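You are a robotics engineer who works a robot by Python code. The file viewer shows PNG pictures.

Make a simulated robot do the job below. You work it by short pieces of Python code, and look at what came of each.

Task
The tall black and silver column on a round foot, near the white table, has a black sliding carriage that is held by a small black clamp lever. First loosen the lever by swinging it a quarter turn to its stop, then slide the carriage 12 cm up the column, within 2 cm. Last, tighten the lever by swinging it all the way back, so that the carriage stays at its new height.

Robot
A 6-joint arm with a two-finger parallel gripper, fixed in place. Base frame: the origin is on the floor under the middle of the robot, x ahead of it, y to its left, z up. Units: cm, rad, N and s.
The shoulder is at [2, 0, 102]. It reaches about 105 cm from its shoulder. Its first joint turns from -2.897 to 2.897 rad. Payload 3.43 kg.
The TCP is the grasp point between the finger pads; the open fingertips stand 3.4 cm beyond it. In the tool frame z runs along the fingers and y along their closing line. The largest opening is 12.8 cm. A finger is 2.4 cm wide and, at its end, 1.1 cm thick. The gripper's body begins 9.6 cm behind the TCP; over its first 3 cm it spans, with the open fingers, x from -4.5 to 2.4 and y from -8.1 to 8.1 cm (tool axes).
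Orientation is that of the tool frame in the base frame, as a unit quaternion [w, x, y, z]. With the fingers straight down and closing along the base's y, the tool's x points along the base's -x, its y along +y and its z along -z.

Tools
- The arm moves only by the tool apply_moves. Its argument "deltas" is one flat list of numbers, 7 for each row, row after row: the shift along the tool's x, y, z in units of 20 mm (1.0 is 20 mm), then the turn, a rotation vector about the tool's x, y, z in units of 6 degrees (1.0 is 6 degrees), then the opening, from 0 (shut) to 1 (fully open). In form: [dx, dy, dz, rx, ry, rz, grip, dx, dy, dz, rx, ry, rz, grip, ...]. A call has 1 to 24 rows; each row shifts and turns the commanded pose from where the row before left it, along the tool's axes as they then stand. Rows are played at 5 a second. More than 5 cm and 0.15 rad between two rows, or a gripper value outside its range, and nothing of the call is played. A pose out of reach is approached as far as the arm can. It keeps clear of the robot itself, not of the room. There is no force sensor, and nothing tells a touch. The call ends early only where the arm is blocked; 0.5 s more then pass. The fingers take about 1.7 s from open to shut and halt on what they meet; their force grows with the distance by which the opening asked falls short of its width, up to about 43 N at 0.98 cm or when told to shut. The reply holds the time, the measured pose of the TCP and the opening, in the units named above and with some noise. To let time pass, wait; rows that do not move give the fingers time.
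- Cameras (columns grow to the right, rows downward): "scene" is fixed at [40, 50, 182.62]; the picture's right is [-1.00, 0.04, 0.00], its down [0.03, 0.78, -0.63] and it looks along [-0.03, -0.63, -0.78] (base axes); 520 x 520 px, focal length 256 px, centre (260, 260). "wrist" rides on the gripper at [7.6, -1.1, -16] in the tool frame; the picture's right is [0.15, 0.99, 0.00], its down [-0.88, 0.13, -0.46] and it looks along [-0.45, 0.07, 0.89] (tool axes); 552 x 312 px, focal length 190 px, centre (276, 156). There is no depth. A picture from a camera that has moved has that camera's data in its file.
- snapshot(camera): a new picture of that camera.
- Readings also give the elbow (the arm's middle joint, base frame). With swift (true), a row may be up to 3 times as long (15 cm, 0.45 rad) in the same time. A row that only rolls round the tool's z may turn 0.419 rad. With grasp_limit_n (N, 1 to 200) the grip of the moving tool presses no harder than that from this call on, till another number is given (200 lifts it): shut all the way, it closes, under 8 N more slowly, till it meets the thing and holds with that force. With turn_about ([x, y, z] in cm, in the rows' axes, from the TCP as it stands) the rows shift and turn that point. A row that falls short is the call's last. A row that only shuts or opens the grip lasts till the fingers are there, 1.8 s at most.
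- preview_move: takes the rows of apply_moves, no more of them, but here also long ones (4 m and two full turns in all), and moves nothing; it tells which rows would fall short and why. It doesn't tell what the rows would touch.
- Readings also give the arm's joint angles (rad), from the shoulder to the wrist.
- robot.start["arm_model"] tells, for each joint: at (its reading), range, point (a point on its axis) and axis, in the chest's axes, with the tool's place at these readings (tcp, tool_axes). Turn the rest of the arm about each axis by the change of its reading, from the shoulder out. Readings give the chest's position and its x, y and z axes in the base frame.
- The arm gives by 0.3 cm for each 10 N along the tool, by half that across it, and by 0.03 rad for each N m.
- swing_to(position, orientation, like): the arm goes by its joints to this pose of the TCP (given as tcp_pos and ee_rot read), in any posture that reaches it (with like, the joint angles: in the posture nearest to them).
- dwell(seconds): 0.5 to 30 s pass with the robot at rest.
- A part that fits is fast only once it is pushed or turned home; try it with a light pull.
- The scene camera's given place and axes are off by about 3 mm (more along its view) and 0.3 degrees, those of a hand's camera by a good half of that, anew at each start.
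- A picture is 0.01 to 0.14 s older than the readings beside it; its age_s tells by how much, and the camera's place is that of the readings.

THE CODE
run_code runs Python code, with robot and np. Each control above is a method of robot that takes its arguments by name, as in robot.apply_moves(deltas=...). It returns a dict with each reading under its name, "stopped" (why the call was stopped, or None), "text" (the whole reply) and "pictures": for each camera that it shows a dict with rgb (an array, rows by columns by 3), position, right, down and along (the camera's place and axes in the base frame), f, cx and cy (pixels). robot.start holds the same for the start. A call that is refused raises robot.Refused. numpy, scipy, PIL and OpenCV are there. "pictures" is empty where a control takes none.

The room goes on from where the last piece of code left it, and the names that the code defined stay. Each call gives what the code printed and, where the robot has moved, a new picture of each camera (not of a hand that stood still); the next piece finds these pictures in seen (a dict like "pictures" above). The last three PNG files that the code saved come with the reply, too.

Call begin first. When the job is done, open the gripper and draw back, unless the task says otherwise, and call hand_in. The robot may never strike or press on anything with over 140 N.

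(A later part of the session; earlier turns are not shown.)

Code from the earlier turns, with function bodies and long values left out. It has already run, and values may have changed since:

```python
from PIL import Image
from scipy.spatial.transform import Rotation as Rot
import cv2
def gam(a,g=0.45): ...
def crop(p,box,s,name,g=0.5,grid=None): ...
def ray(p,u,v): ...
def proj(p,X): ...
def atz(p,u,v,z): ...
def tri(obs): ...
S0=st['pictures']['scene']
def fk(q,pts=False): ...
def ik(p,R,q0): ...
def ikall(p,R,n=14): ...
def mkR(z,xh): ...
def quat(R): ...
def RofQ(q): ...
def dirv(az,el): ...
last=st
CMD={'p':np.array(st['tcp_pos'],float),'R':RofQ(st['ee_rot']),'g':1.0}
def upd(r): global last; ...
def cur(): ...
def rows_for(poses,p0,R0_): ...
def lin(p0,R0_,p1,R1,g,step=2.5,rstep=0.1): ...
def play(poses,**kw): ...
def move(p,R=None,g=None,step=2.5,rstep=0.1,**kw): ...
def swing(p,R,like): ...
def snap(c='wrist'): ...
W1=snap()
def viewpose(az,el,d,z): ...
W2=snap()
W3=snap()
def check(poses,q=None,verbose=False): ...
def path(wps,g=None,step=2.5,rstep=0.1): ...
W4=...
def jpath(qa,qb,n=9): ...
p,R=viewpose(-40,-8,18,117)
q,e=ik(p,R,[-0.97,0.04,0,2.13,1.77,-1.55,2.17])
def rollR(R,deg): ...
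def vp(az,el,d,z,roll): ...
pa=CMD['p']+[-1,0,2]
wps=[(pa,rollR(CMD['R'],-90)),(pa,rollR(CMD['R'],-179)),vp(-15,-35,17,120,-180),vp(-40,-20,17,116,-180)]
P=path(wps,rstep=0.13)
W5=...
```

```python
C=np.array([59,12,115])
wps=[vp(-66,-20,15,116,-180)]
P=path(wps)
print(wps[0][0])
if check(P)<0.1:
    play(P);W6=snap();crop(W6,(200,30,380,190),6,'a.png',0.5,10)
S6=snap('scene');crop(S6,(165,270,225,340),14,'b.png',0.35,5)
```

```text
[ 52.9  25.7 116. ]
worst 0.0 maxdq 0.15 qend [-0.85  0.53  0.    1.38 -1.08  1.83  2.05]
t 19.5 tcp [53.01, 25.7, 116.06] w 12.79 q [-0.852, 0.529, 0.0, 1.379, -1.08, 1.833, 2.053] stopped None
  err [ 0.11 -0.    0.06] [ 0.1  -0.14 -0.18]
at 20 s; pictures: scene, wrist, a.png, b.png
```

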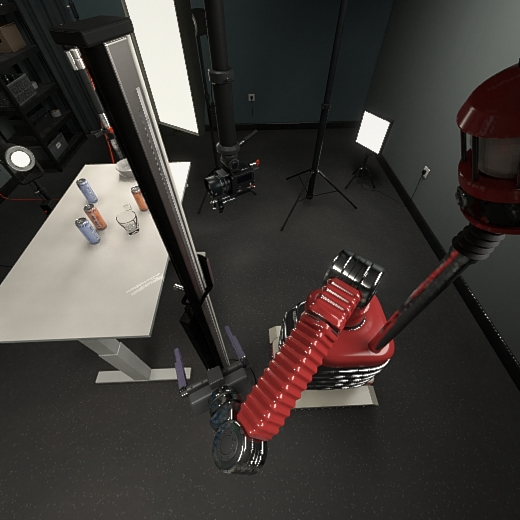

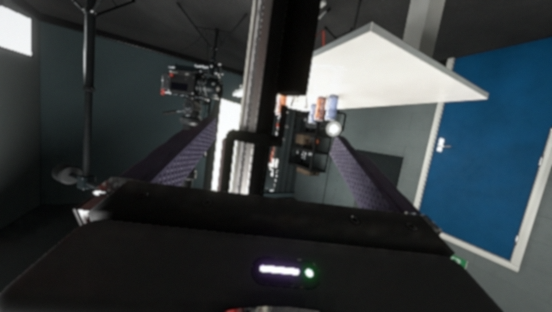

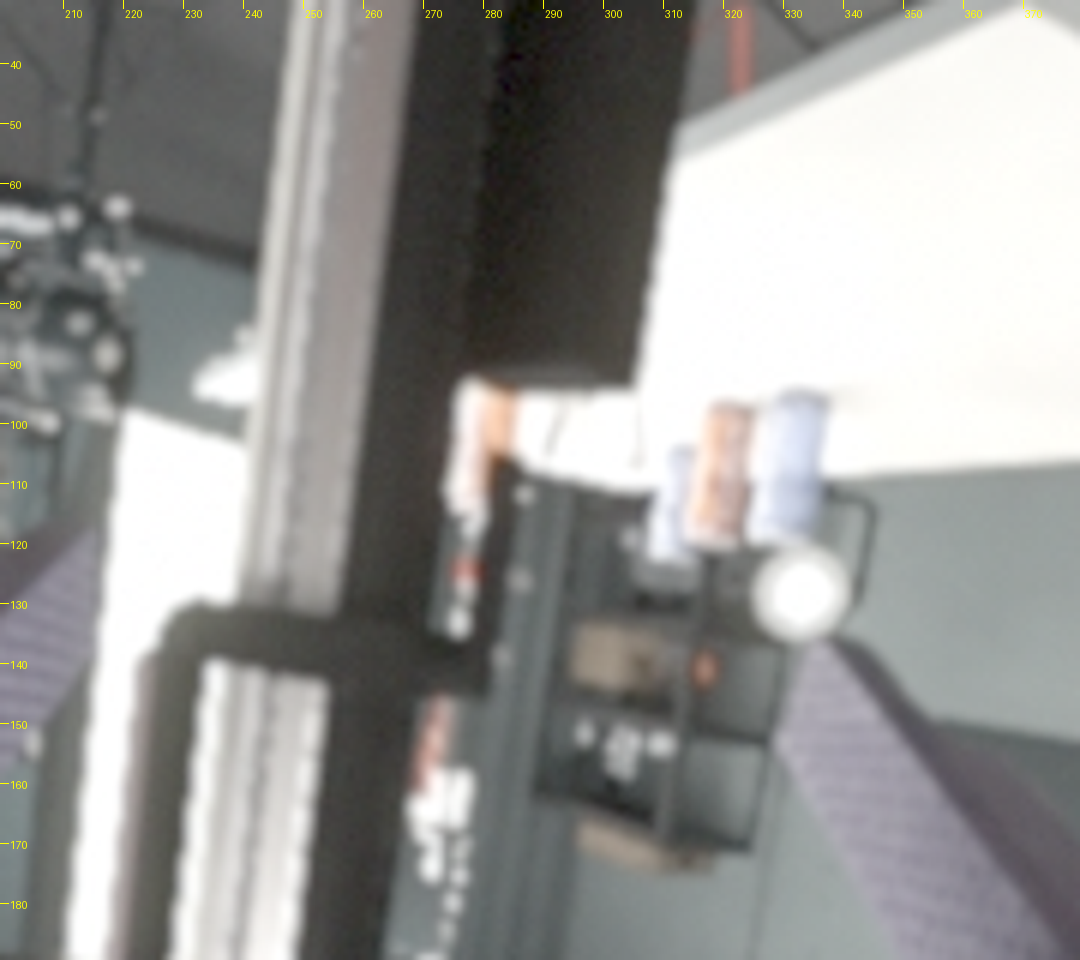

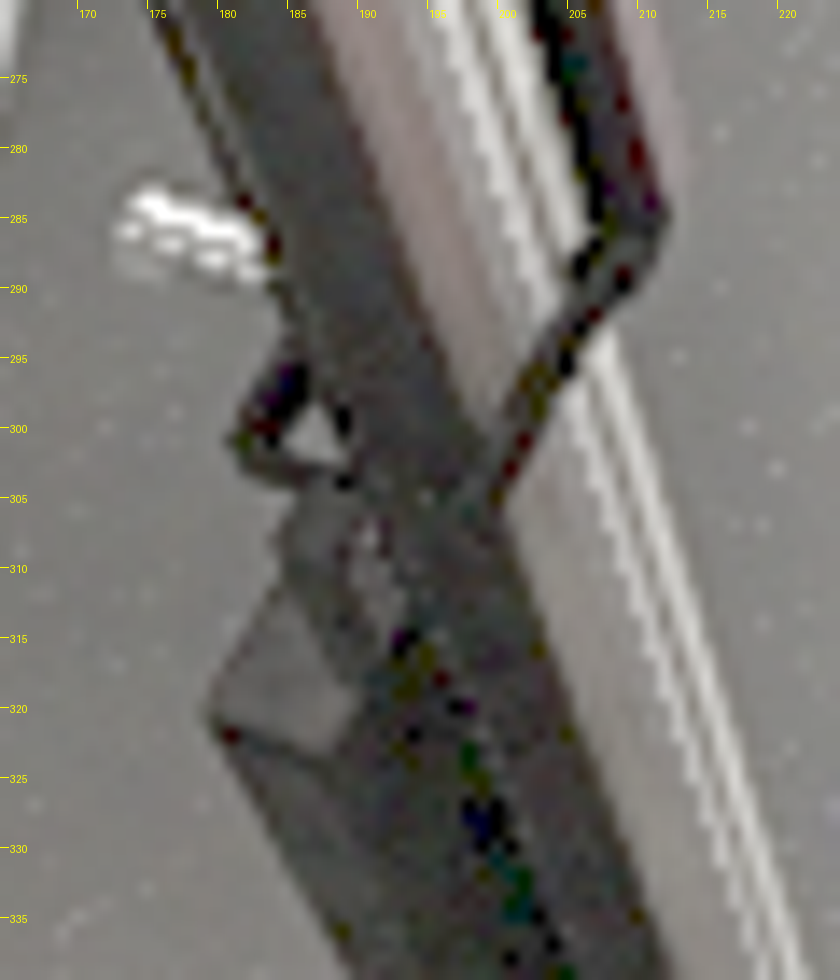

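```python
print('tip',tri([(W5,302,109),(W6,283,106)]),tri([(W5,302,109),(W6,283,106),(S6,190,317)]))
print('top',tri([(W5,297,146),(W6,278,145)]),tri([(W5,297,146),(W6,278,145),(S6,185.5,307)]))
print('box far corner',tri([(W6,305.5,94),(S6,179,321),(W3,287,146)]))
print('box near corner',tri([(W5,312,99),(S6,188,324)]))
print('collar near-back top',tri([(W4,238,62),(S6,200,303)]))
print('collar far-back top',tri([(W3,286.5,111),(S6,181,301)]))
print('collar far-front bottom',tri([(W3,284,132),(W2,285,149)]))
print('hook end',tri([(W3,300,60),(W2,299.5,78),(W1,293.5,28)]))
print('grip top',tri([(W3,260.5,42),(W2,265.5,61.5),(W1,268,15),(S0,206.5,257.5)]))
print('grip bot',tri([(W3,253.5,122),(W2,257.5,143.5),(W1,262,86),(W4,282,97)]))
print('pin end',tri([(W3,311,125),(W2,304,140),(W1,297,82),(S0,173.5,286)]))
for k,w in enumerate((W1,W2,W3,W4,W5,W6)): print(k+1,w['position'],w['age_s'])
```

```text
tip (array([ 59.09,  13.86, 109.97]), [array([-0.1,  0.3]), array([ 0. , -0.4])]) (array([ 59.92,  13.05, 109.86]), [array([-1.7,  0.4]), array([2.1, 0.2]), array([0.6, 0.4])])
top (array([ 59.11,  13.98, 116.29]), [array([0., 0.]), array([-0., -0.])]) (array([ 59.88,  13.18, 116.4 ]), [array([-1.7,  0.1]), array([1.8, 0.5]), array([0.5, 0.5])])
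box far corner (array([ 63.72,  13.16, 107.52]), [array([0.9, 2.6]), array([1.1, 0.5]), array([0.3, 1.2])])
box near corner (array([ 61.04,  14.33, 107.81]), [array([-0.4,  0.1]), array([-0.1,  0.3])])
collar near-back top (array([ 55.47,  12.91, 117.93]), [array([ 1. , -0.8]), array([0.4, 0.5])])
collar far-back top (array([ 61.23,  11.5 , 117.15]), [array([ 0.7, -0.2]), array([0.5, 0.2])])
collar far-front bottom (array([ 58.46,   4.77, 115.33]), [array([ 0. , -0.1]), array([-0. ,  0.1])])
hook end (array([ 58.95,   4.88, 127.19]), [array([-0.1, -0.2]), array([-0.3,  1. ]), array([ 0.3, -0.8])])
grip top (array([ 52.54,   5.31, 128.72]), [array([-1.3, -1.2]), array([1.2, 0.4]), array([ 1.6, -0.7]), array([0.5, 1.1])])
grip bot (array([ 52.82,   5.68, 116.67]), [array([-0.4,  0.1]), array([-0.2,  0.8]), array([ 0.3, -0.5]), array([-0.1, -0.6])])
pin end (array([ 64.48,   5.62, 116.15]), [array([1.3, 1.6]), array([ 0.5, -0.4]), array([-0.3, -1.5]), array([1. , 0.5])])
1 [ 24.67 -22.6  130.72] 0.024
2 [ 35.26 -17.19 127.81] 0.043
3 [ 45.66 -24.72 128.49] 0.03
4 [ 33.41   3.05 135.68] 0.041
5 [ 30.29  30.89 114.51] 0.055
6 [ 44.66  41.35 114.43] 0.056
at 20 s; pictures: none, as the robot has not moved
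```

```python
def avgsnap(c='wrist',n=4):
    ps=[snap(c) for _ in range(n)]
    p=dict(ps[-1]);p['rgb']=np.mean([a['rgb'].astype(float) for a in ps],0)
    for k in ('position','right','down','along'): p[k]=np.mean([a[k] for a in ps],0)
    return p
C=np.array([59.5,13.5,113])
P=path([vp(-48,-15,12,114,-180)])
if check(P)<0.1:
    play(P);W7=avgsnap();crop(W7,(220,50,340,180),8,'a.png',0.5,10)
P=path([vp(-23,-15,12,114,-180)])
if check(P)<0.1:
    play(P);W8=avgsnap();crop(W8,(200,50,330,180),8,'b.png',0.5,10)
```

```text
worst 0.0 maxdq 0.12 qend [-0.88  0.32  0.    1.81 -1.27  1.56  2.15]
t 20.8 tcp [51.47, 22.37, 114.05] w 12.79 q [-0.883, 0.316, 0.0, 1.813, -1.271, 1.555, 2.145] stopped None
  err [-0.   -0.05  0.05] [-0.1   0.15  0.16]
worst 0.0 maxdq 0.1 qend [-0.85 -0.04  0.    2.27 -1.55  1.16  2.18]
t 22.4 tcp [48.62, 18.24, 114.01] w 12.79 q [-0.857, -0.035, 0.0, 2.264, -1.546, 1.171, 2.185] stopped None
  err [0.17 0.05 0.01] [ 0.   -0.24 -0.37]
at 22 s; pictures: scene, wrist, a.png, b.png
```

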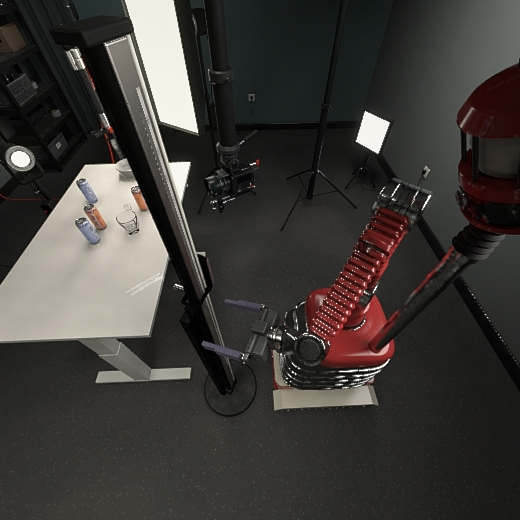

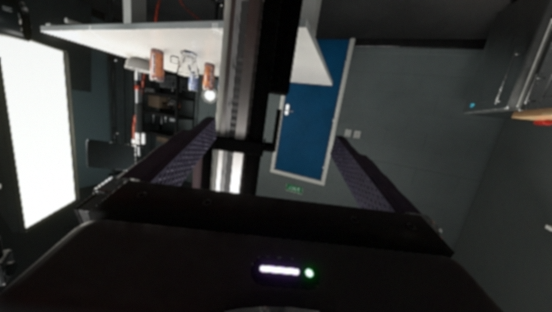

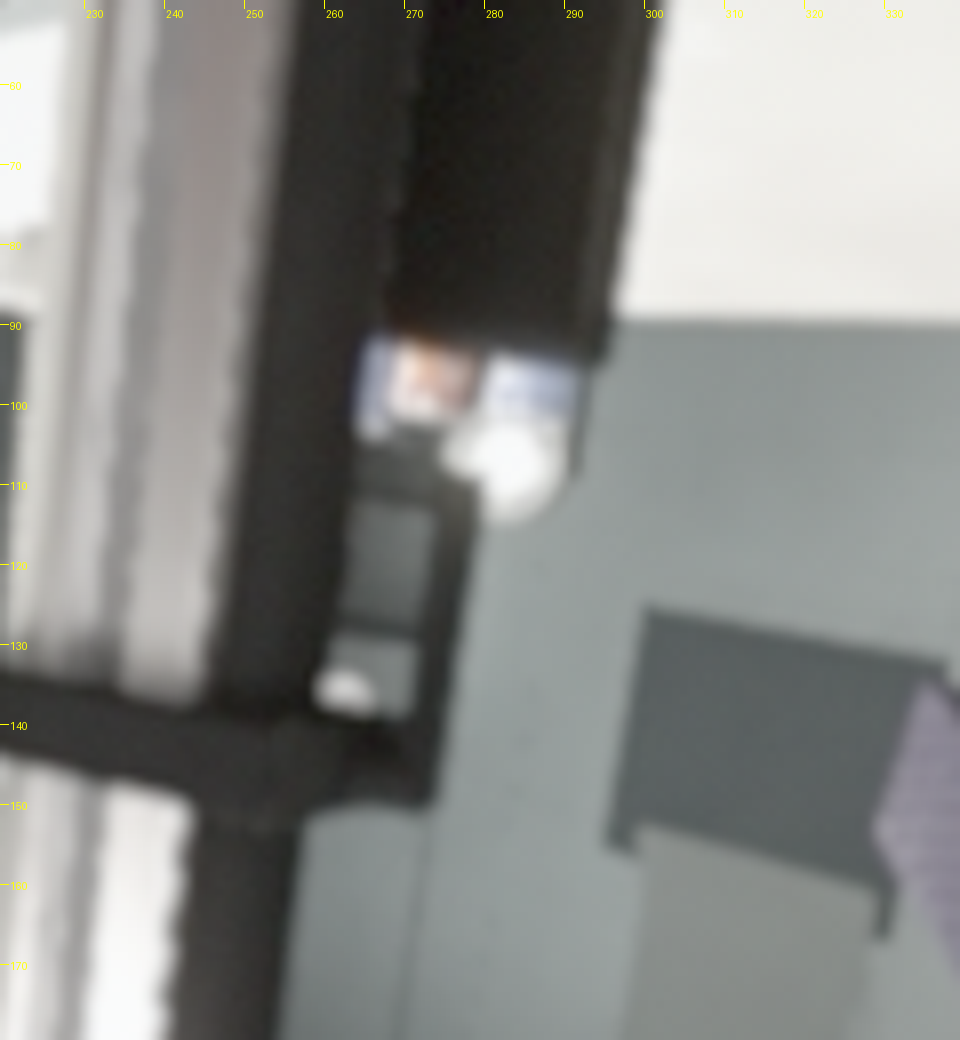

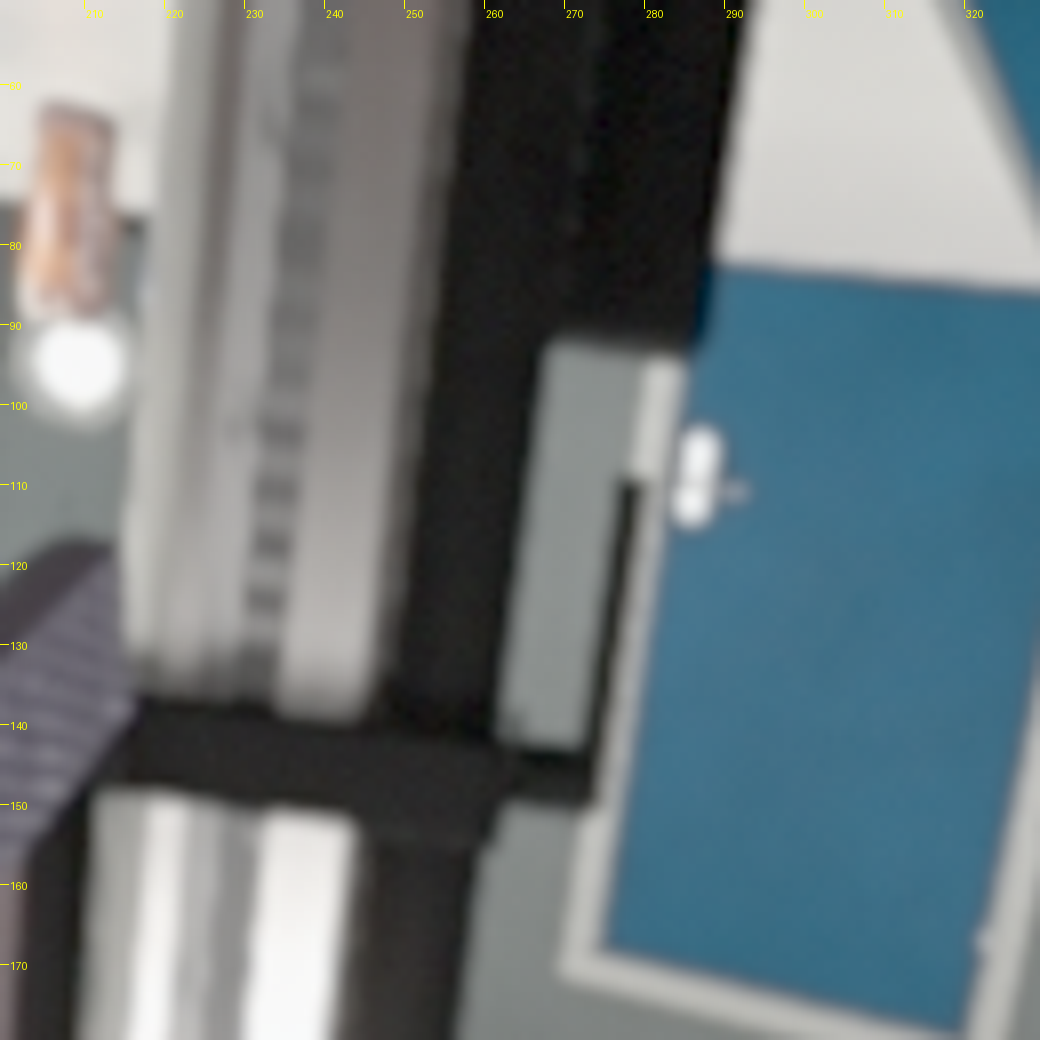

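```python
print('tip',tri([(W5,302,109),(W6,283,106),(W7,277,109.5),(W8,278.3,109.5)]))
print('tip+scene',tri([(W5,302,109),(W7,277,109.5),(W8,278.3,109.5),(S6,190,317.5)]))
print('top',tri([(W5,297,146),(W6,278,145),(W7,271.5,150.5),(W8,272.7,150.5)]))
def prof(p,v,u0,u1):
    a=p['rgb'].astype(float).mean(2)[v-1:v+2].mean(0)[u0:u1];print(v,' '.join(f'{u}:{int(x)}' for u,x in zip(range(u0,u1),a)))
prof(W8,120,258,284);prof(W7,120,256,284);prof(W5,120,284,308);prof(W6,120,266,290)
from PIL import ImageDraw
O=np.array([59.5,13.5]);TT=dirv(-23,0);NN=dirv(67,0)
def tn(P): return np.array([(P[:2]-O)@TT[:2],(P[:2]-O)@NN[:2]])
def topplot(rays,name,pts=()):
    im=Image.new('RGB',(1000,1000),'white');d=ImageDraw.Draw(im);s=55
    f=lambda a:(500+s*a[0],250-s*a[1])
    for k in range(-13,10):
        d.line([f((k,-14)),f((k,5))],fill=(225,225,225));d.text(f((k,4.4)),str(k),fill=0)
        d.line([f((-10,k)),f((10,k))],fill=(225,225,225));d.text(f((-9,k)),str(k),fill=0)
    for p,u,v,c in rays:
        o,dd=ray(p,u,v);d.line([f(tn(o)),f(tn(o+dd*150))],fill=c)
    for P in pts:
        x,y=f(tn(np.array(P)));d.ellipse([x-4,y-4,x+4,y+4],fill='black')
    im.save(name)
rays=[(W8,263.5,120,'red'),(W8,275.3,120,'red'),(W8,278,120,'red'),(W8,215,120,'red'),(W8,249,120,'pink'),
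(W7,262.3,120,'green'),(W7,273.2,120,'green'),(W7,278,120,'green'),(W7,248,120,'lightgreen'),
(W5,288.5,120,'blue'),(W5,299,120,'blue'),(W5,302,120,'blue'),(W5,249,120,'blue'),(W5,278,120,'lightblue'),
(W6,272,120,'orange'),(W6,283.3,120,'orange'),(W6,239.5,120,'orange'),(W6,258,120,'yellow'),
(W4,246,100,'purple'),(W4,254,100,'violet'),(W2,250,165,'brown'),(W2,277.5,165,'brown'),(W3,259,135,'gray'),(W3,278.5,135,'gray'),
(S6,185.5,307.5,'cyan'),(S6,190,317,'cyan'),(S6,181,301,'cyan'),(S6,200.5,303,'cyan'),(S6,188.5,300,'cyan')]
topplot(rays,'a.png',[(61.04,14.33,0),(63.7,13.2,0),(55.47,12.91,0),(61.23,11.5,0),(58.46,4.77,0),(52.7,5.5,0),(64.5,5.6,0),(58.95,4.88,0)])
```

```text
tip (array([ 59.14,  13.85, 109.92]), [array([0.1, 0.1]), array([ 0.3, -0.6]), array([-0.3, -0.4]), array([-0.1,  0.8])])
tip+scene (array([ 60.05,  13.26, 109.85]), [array([-0.3,  0.5]), array([ 1.3, -0.5]), array([-1.6,  0.3]), array([0.1, 0.5])])
top (array([ 59.24,  13.86, 116.23]), [array([-0.2, -0.4]), array([ 0.4, -0.4]), array([-0.2, -0. ]), array([0. , 0.9])])
120 258:4 259:4 260:4 261:3 262:3 263:3 264:20 265:50 266:73 267:81 268:81 269:80 270:81 271:81 272:82 273:83 274:74 275:50 276:21 277:7 278:28 279:67 280:97 281:98 282:76 283:56
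120 256:8 257:7 258:7 259:6 260:6 261:5 262:7 263:16 264:26 265:32 266:36 267:38 268:41 269:44 270:46 271:47 272:43 273:30 274:17 275:13 276:13 277:14 278:29 279:63 280:93 281:105 282:105 283:102
120 284:7 285:6 286:5 287:5 288:18 289:48 290:75 291:86 292:88 293:87 294:87 295:87 296:88 297:86 298:72 299:45 300:18 301:10 302:27 303:59 304:85 305:96 306:96 307:97
120 266:14 267:12 268:12 269:12 270:11 271:11 272:14 273:26 274:38 275:44 276:59 277:87 278:99 279:76 280:37 281:19 282:16 283:16 284:17 285:28 286:41 287:49 288:47 289:43
at 22 s; pictures: a.png
```

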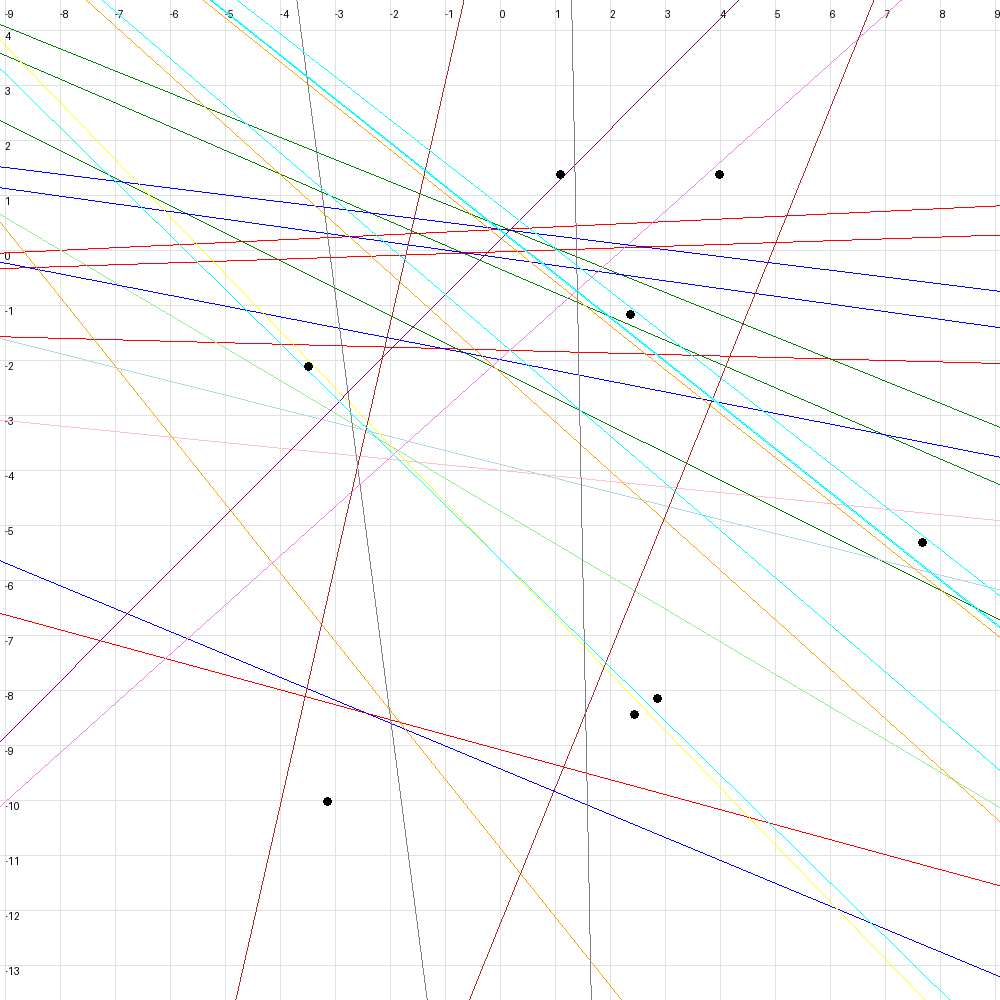

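```python
def rect(p,z,tr,nr,s=50,g=0.45,axis='z'):
    ts=np.arange(tr[0],tr[1],1/s);ns=np.arange(nr[1],nr[0],-1/s)
    Tg,Ng=np.meshgrid(ts,ns)
    if axis=='z': X=np.array([O[0],O[1],z])+Tg[...,None]*TT+Ng[...,None]*NN
    elif axis=='n': X=np.array([O[0],O[1],0])+z*NN+Tg[...,None]*TT+Ng[...,None]*np.array([0,0,1.])
    else: X=np.array([O[0],O[1],0])+z*TT+Tg[...,None]*NN+Ng[...,None]*np.array([0,0,1.])
    uv=proj(p,X.reshape(-1,3)).reshape(X.shape[0],X.shape[1],2).astype(np.float32)
    a=cv2.remap(p['rgb'].astype(np.float32),uv[...,0],uv[...,1],cv2.INTER_CUBIC).clip(0,255)
    im=Image.fromarray(gam(a,g));d=ImageDraw.Draw(im)
    for k in range(int(np.ceil(tr[0])),int(tr[1])+1):
        d.text(((k-tr[0])*s,2),str(k),fill='yellow')
        for m in range(int(np.ceil(nr[0])),int(nr[1])+1):
            x,y=(k-tr[0])*s,(nr[1]-m)*s;d.ellipse([x-1,y-1,x+1,y+1],fill='yellow')
    for m in range(int(np.ceil(nr[0])),int(nr[1])+1): d.text((2,(nr[1]-m)*s),str(m),fill='yellow')
    return im
def cat(ims,name):
    W=sum(i.width for i in ims);H=max(i.height for i in ims);o=Image.new('RGB',(W,H));x=0
    for i in ims:o.paste(i,(x,0));x+=i.width
    o.save(name)
S8=avgsnap('scene',8)
cat([rect(S8,117,(-7,9),(-12,4),40,0.35),rect(W4,117,(-7,9),(-12,4),40)],'a.png')
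cat([rect(S8,2,(-22,22),(-26,18),16,0.4),rect(S8,107.7,(-7,9),(-12,4),44,0.35)],'b.png')
crop(S8,(40,5,145,65),10,'c.png',0.45,5)
```

```text
at 22 s; pictures: a.png, b.png, c.png
```

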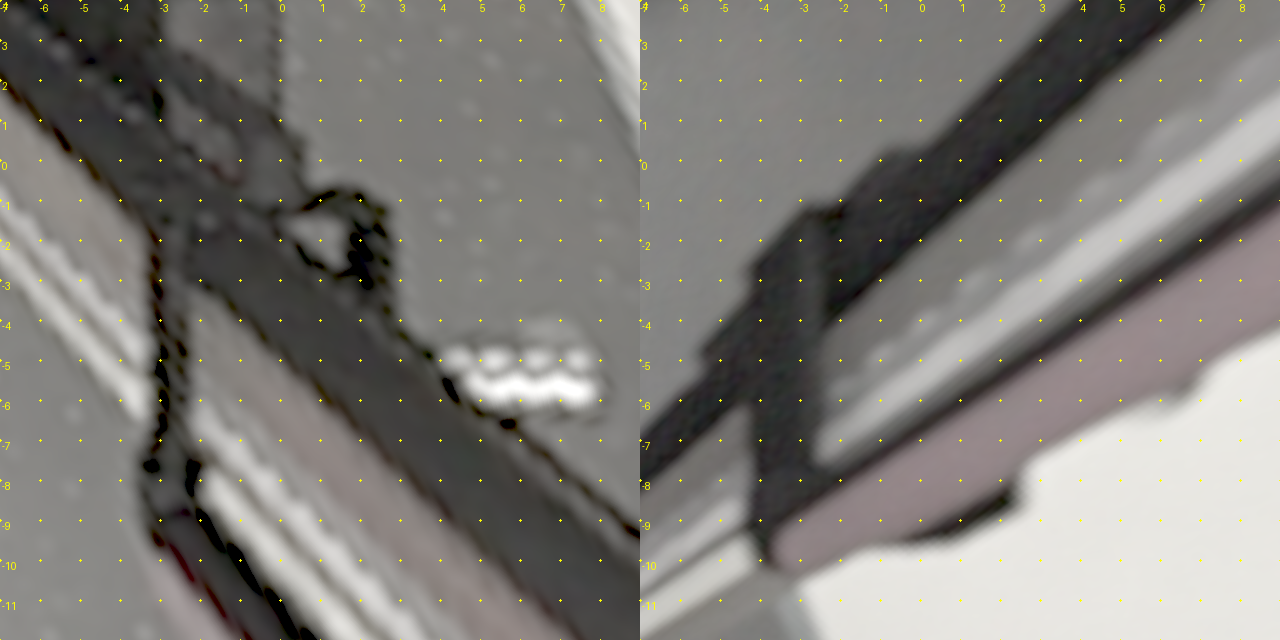

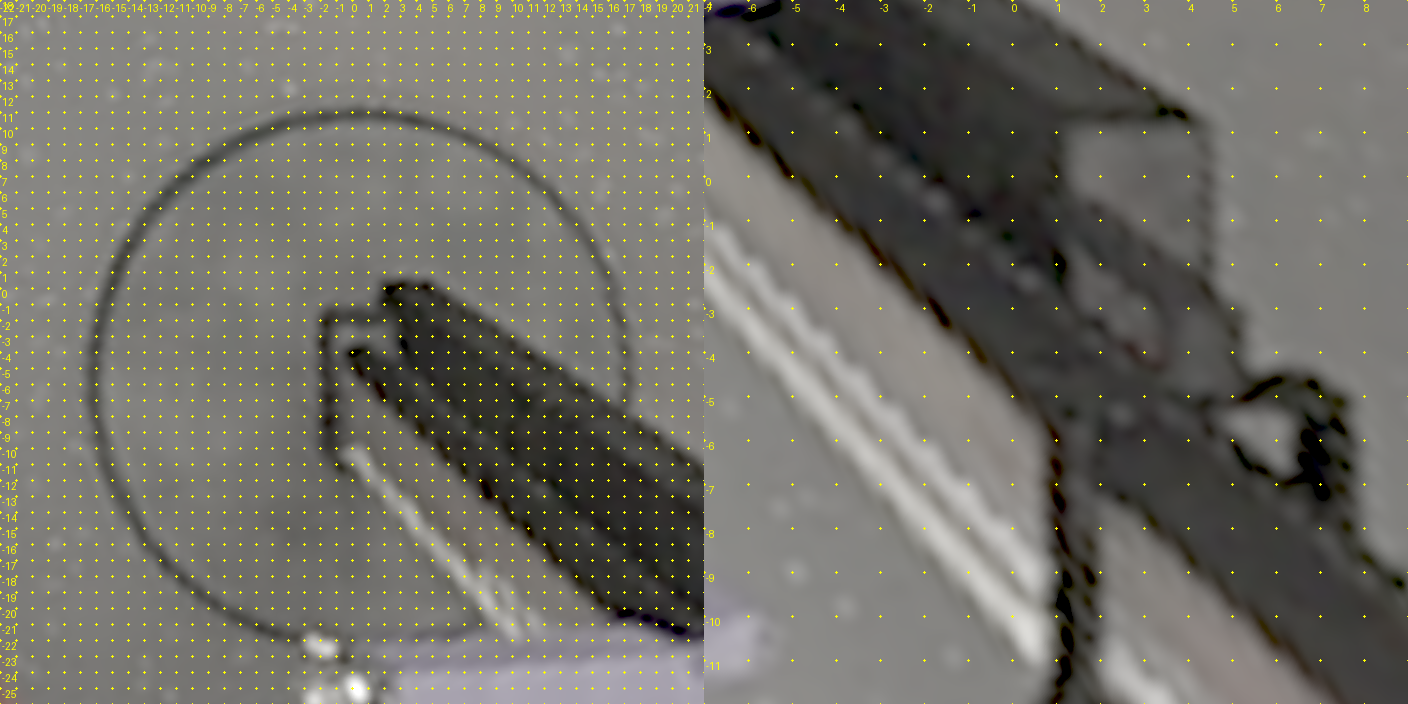

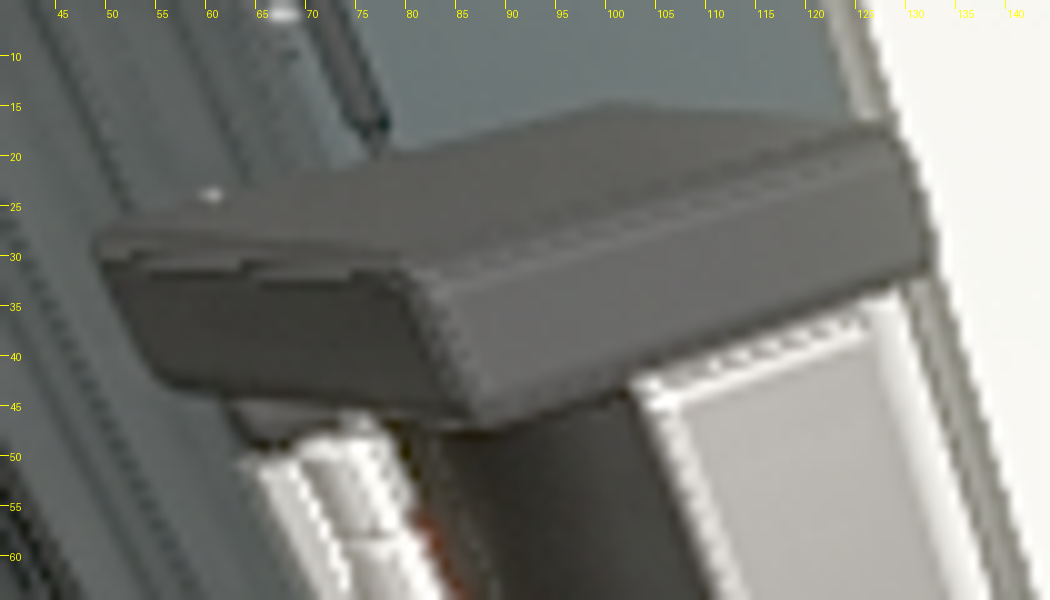

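```python
ZZ=np.array([0,0,1.])
AZ=-22.5;TT=dirv(AZ,0);NN=dirv(AZ+90,0)
def W(t,n,z): return np.array([O[0],O[1],0])+t*TT+n*NN+z*ZZ
def tnz(P): return np.r_[tn(np.array(P)),P[2]]
PIV=np.array([-0.3,0.19,115.85])
def Rel(el): return rollR(mkR(dirv(AZ,el),[0,0,1]),180)
def lp(th,el,r=5.0,dz=0,pen=0.9,dn=0,back=0):
    # th: lever angle, deg, positive toward -t (robot side)
    a=np.radians(th);G=W(PIV[0]-r*np.sin(a),PIV[1]+dn,PIV[2]+dz-r*np.cos(a))
    R=Rel(el);return G+R[:,2]*(pen-3.4-back),R
for dz in (0,12):
    q=np.array(last['joint angles'])
    for th,el in ((0,0),(0,15),(0,30),(0,40),(30,0),(60,-30),(90,-50),(90,-60)):
        p,R=lp(th,el,dz=dz);q,e=ik(p,R,q);print(dz,th,el,p,q,round(e,2),fk(q,True)[5])
def grip(w,n=0,**kw):
    g=w/12.8
    return play([(CMD['p'],CMD['R'],g)]*(1+n),**kw)
grip(1.1,2)
W9=avgsnap();crop(W9,(210,70,340,200),8,'a.png',0.45,10)
```

```text
0 0 0 [ 56.99  14.75 110.85] [-0.65  0.21  0.    2.27 -2.    1.26  2.55] 0.0 [ 33.8   24.35 110.85]
0 0 15 [ 57.06  14.71 110.2 ] [-0.63  0.38  0.    2.28 -2.17  1.57  2.73] 0.0 [ 34.67  23.99 103.71]
0 0 30 [ 57.3   14.62 109.6 ] [-0.58  0.56  0.    2.23 -2.29  1.88  2.84] 0.0 [37.21 22.94 97.05]
0 0 40 [ 57.53  14.52 109.24] [-0.53  0.64  0.    2.18 -2.37  2.01  2.86] 1.57 [39.6  22.14 94.55]
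0 30 0 [ 54.68  15.7  111.52] [-0.71  0.17  0.    2.3  -1.95  1.29  2.52] 0.0 [ 31.49  25.31 111.52]
0 60 -30 [ 53.29  16.28 114.6 ] [-0.67 -0.05  0.    2.09 -1.25  0.92  1.79] 0.0 [ 33.21  24.59 127.15]
0 90 -50 [ 53.19  16.32 117.77] [-0.55 -0.03  0.    1.82 -0.66  1.01  1.21] 0.0 [ 38.29  22.49 136.99]
0 90 -60 [ 53.52  16.18 118.02] [-0.48  0.02  0.    1.7  -0.44  1.11  1.01] 0.0 [ 41.93  20.98 139.75]
12 0 0 [ 56.99  14.75 122.85] [-0.65  0.01  0.    2.15 -1.88  1.14  2.22] 0.0 [ 33.8   24.35 122.85]
12 0 15 [ 57.06  14.71 122.2 ] [-0.63  0.13  0.    2.22 -2.15  1.39  2.47] 0.0 [ 34.67  23.99 115.71]
12 0 30 [ 57.3   14.62 121.6 ] [-0.58  0.28  0.    2.22 -2.34  1.68  2.63] 0.0 [ 37.21  22.94 109.05]
12 0 40 [ 57.53  14.52 121.24] [-0.53  0.39  0.    2.19 -2.45  1.88  2.69] 0.0 [ 39.76  21.88 105.11]
12 30 0 [ 54.68  15.7  123.52] [-0.71 -0.03  0.    2.17 -1.84  1.18  2.19] 0.0 [ 31.49  25.31 123.52]
12 60 -30 [ 53.29  16.28 126.6 ] [-0.67 -0.11  0.    1.85 -1.06  1.05  1.46] 0.0 [ 33.21  24.59 139.15]
12 90 -50 [ 53.19  16.32 129.77] [-0.55 -0.03  0.    1.52 -0.58  1.25  1.02] 0.0 [ 38.29  22.49 148.99]
12 90 -60 [ 53.52  16.18 130.02] [-0.48  0.05  0.    1.36 -0.4   1.39  0.88] 0.0 [ 41.93  20.98 151.75]
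t 24.8 tcp [48.59, 18.13, 114.05] w 1.13 q [-0.855, -0.037, 0.0, 2.264, -1.546, 1.169, 2.182] stopped None
  err [ 0.14 -0.06  0.05] [ 0.04 -0.15 -0.23]
at 25 s; pictures: scene, wrist, a.png
```

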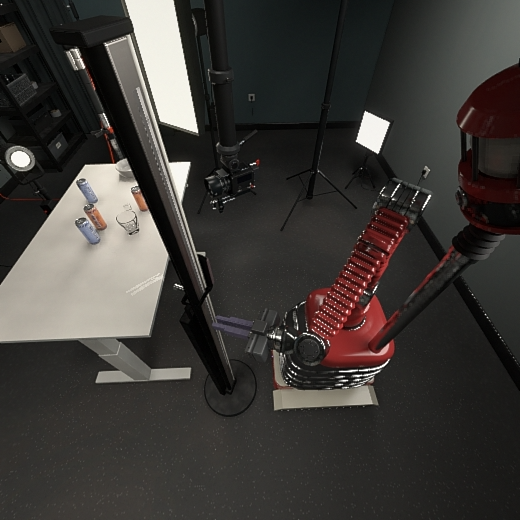

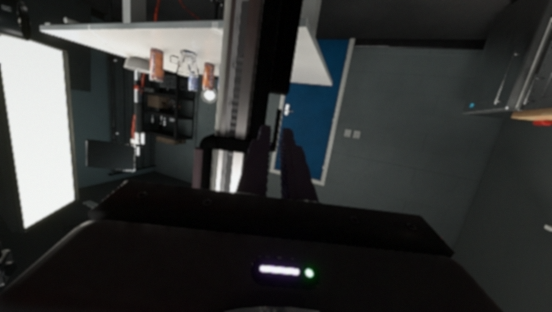

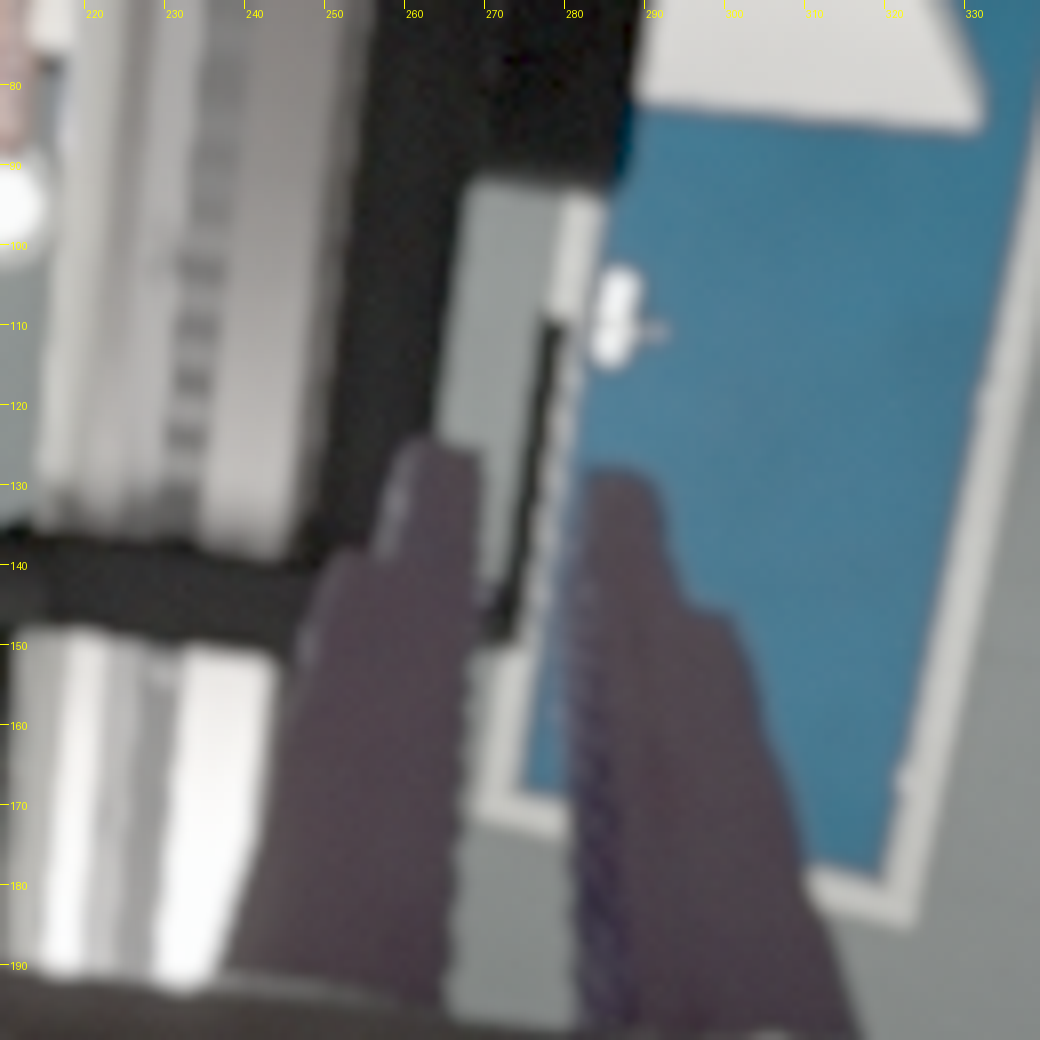

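```python
p,R=cur()
def totool(pic,u,v,x=1.2):
    o,d=ray(pic,u,v);o=R.T@(o-p);d=R.T@d;return o+d*(x-o[0])/d[0]
for uv in [(269.5,126),(260,124.5),(256,138),(251,139),(247,151),(238,188),(265,192),(282,128),(291.5,130),(295,145),(301,147),(316,195),(288,195)]: print(uv,totool(W9,*uv))
for el in (30,20):
    pp,RR=lp(0,el,back=5)
    P=path([(pp,RR)]);check(P)
    rows=rows_for([(pp,RR,CMD['g'])]+[(*lp(0,el),CMD['g'])]+[(*lp(th,el-th),CMD['g']) for th in (30,60,90)]+[(*lp(90,el-90,dz=12),CMD['g'])]+[(*lp(th,el-th,dz=12),CMD['g']) for th in (60,30,0)],CMD['p'],CMD['R'])
    print(robot.preview_move(deltas=[float(x) for r in rows for x in r])['text'])
```

```text
(269.5, 126) [ 1.2  -0.89  3.29]
(260, 124.5) [ 1.2  -1.91  3.33]
(256, 138) [ 1.2  -1.98 -0.57]
(251, 139) [ 1.2  -2.37 -0.95]
(247, 151) [ 1.2  -2.39 -3.36]
(238, 188) [ 1.2  -2.26 -7.92]
(265, 192) [ 1.2  -0.8  -7.98]
(282, 128) [1.2  0.46 3.21]
(291.5, 130) [1.2  1.48 3.  ]
(295, 145) [ 1.2   1.49 -0.94]
(301, 147) [ 1.2  2.  -1.2]
(316, 195) [ 1.2   2.07 -7.71]
(288, 195) [ 1.2   0.46 -8.01]
worst 0.0 maxdq 0.13 qend [-0.67  0.6   0.    2.29 -2.19  1.96  2.9 ]
every row is in reach
worst 0.0 maxdq 0.12 qend [-0.72  0.45  0.    2.34 -2.11  1.75  2.82]
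every row is in reach
at 25 s; pictures: scene, wrist
```

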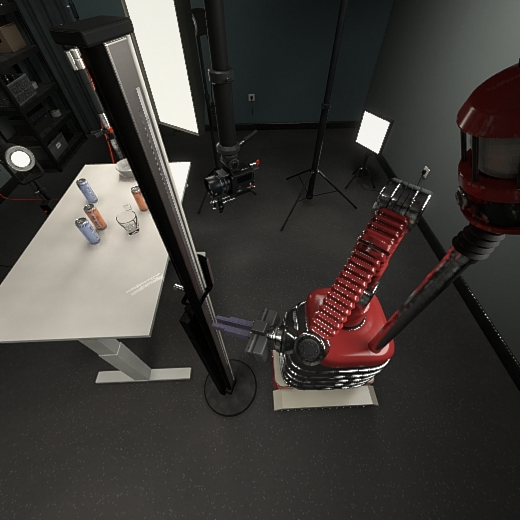

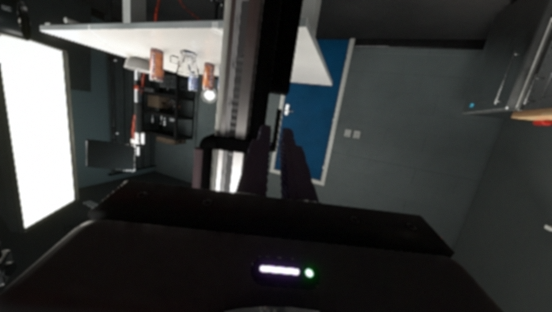

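```python
PIV=np.array([-0.3,0.40,115.85]);EL=27
pp,RR=lp(0,EL,back=5)
P=path([(pp,RR)],step=1.5,rstep=0.08)
if check(P)<0.1: play(P)
def overlay(pic,box,s,name,segs=(),g=0.45):
    im=crop(pic,box,s,name,g,10);d=ImageDraw.Draw(im)
    for A,B,c in segs:
        a,b=proj(pic,A),proj(pic,B)
        d.line([((a[0]-box[0]+.5)*s,(a[1]-box[1]+.5)*s),((b[0]-box[0]+.5)*s,(b[1]-box[1]+.5)*s)],fill=c)
    im.save(name);return im
def levseg(th,dz=0,n=0.19,c='lime'):
    a=np.radians(th);return (W(PIV[0],n,PIV[2]+dz),W(PIV[0]-5.95*np.sin(a),n,PIV[2]+dz-5.95*np.cos(a)),c)
W10=avgsnap();overlay(W10,(220,70,340,190),8,'a.png',[levseg(0)])
```

```text
worst 0.0 maxdq 0.1 qend [-0.69  0.56  0.    2.3  -2.16  1.9   2.88]
t 27.3 tcp [53.27, 16.63, 107.48] w 1.13 q [-0.689, 0.557, 0.0, 2.302, -2.162, 1.894, 2.878] stopped None
  err [0.07 0.09 0.03] [0.04 0.06 0.03]
at 27 s; pictures: scene, wrist, a.png
```

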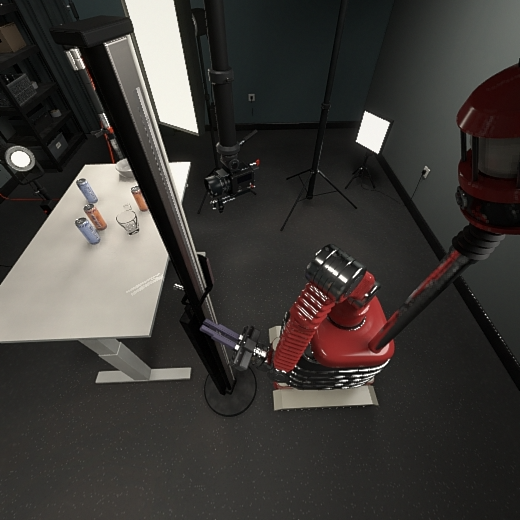

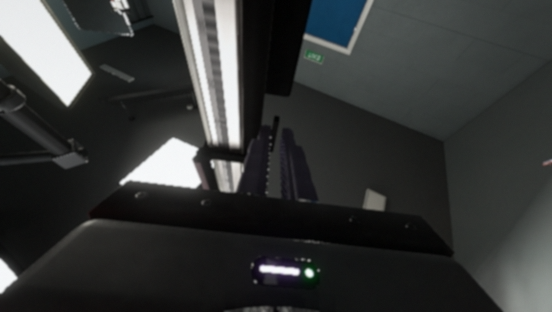

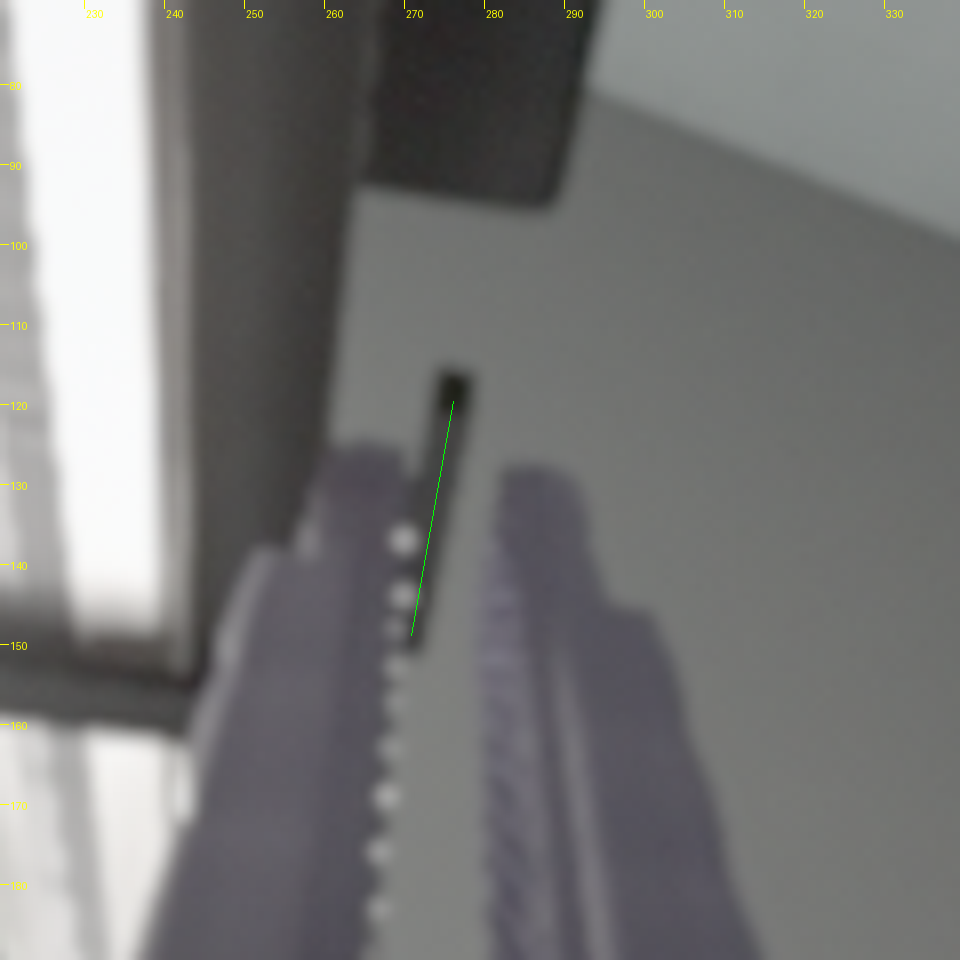

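```python
def settle(n=1): return play([(CMD['p'],CMD['R'],CMD['g'])]*n)
def rep():
    p,R=cur();print('tcp tnz',tnz(p),'tip tnz',tnz(p+3.4*R[:,2]),'y axis',np.degrees([R[:,1]@TT,R[2,1]]))
move(*lp(0,EL,back=2.2,dn=-0.05),step=0.7);rep()
W11=avgsnap(n=3);overlay(W11,(240,90,310,170),12,'a.png',[levseg(0)])
```

```text
t 28.6 tcp [55.59, 15.66, 108.77] w 1.12 q [-0.634, 0.536, 0.0, 2.272, -2.225, 1.85, 2.847] stopped None
  err [0.1  0.12 0.05] [0.06 0.16 0.04]
tcp tnz [ -4.44   0.5  108.77] tip tnz [ -1.41   0.5  110.3 ] y axis [-0.04 -0.01]
at 29 s; pictures: scene, wrist, a.png
```

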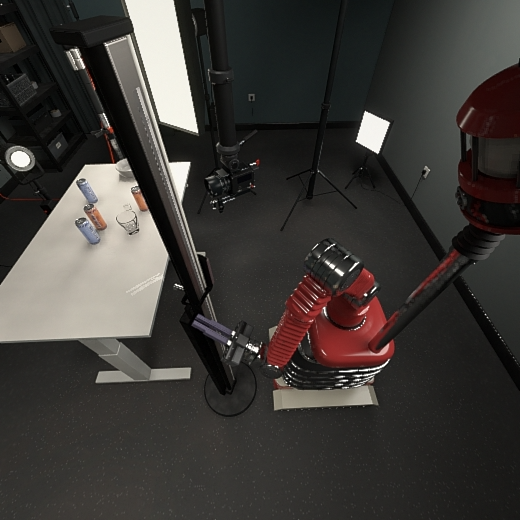

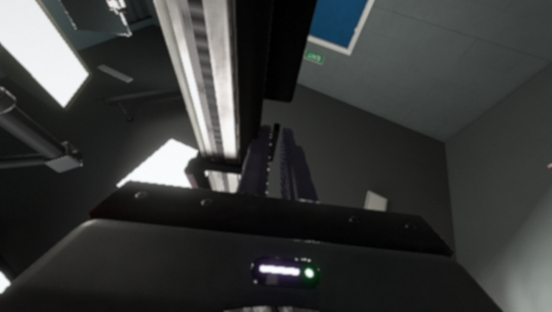

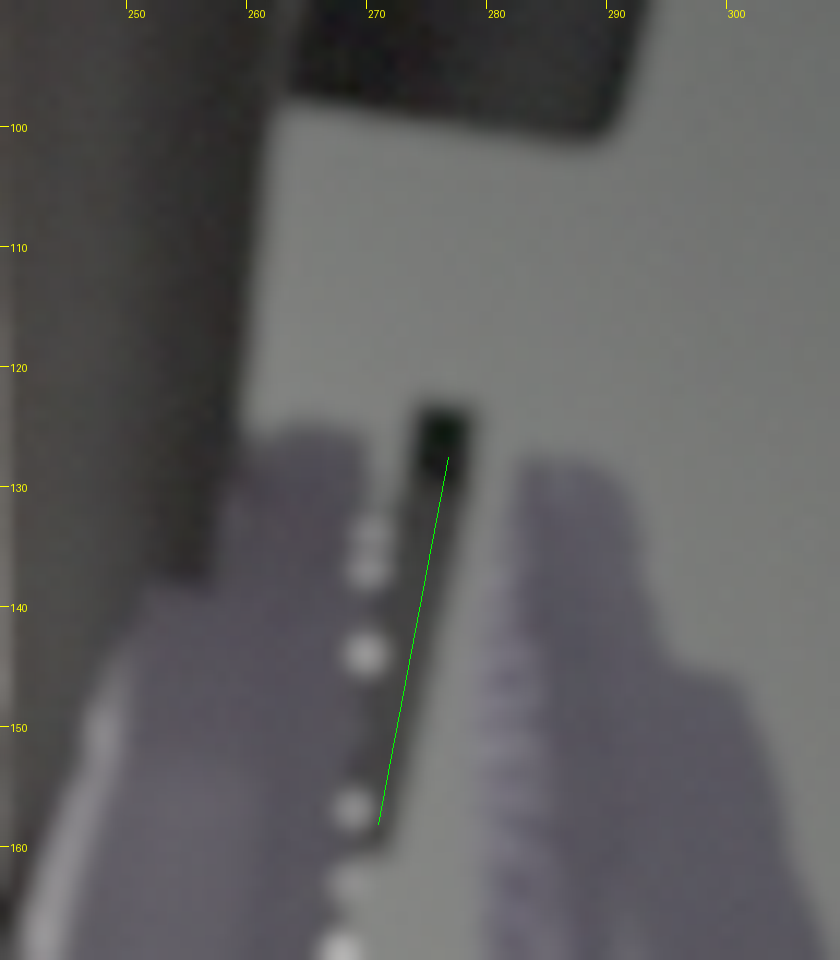

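```python
move(*lp(0,EL,back=0,dn=-0.05),step=0.5);rep()
W12=avgsnap(n=2);overlay(W12,(240,90,310,170),12,'a.png',[levseg(0)])
```

```text
t 29.8 tcp [57.26, 14.87, 109.69] w 1.09 q [-0.595, 0.524, 0.0, 2.244, -2.267, 1.813, 2.822] stopped None
  err [-0.04  0.08 -0.03] [ 0.17  0.2  -0.04]
tcp tnz [ -2.59   0.41 109.69] tip tnz [  0.44   0.4  111.22] y axis [0.04 0.08]
at 30 s; pictures: scene, wrist, a.png
```

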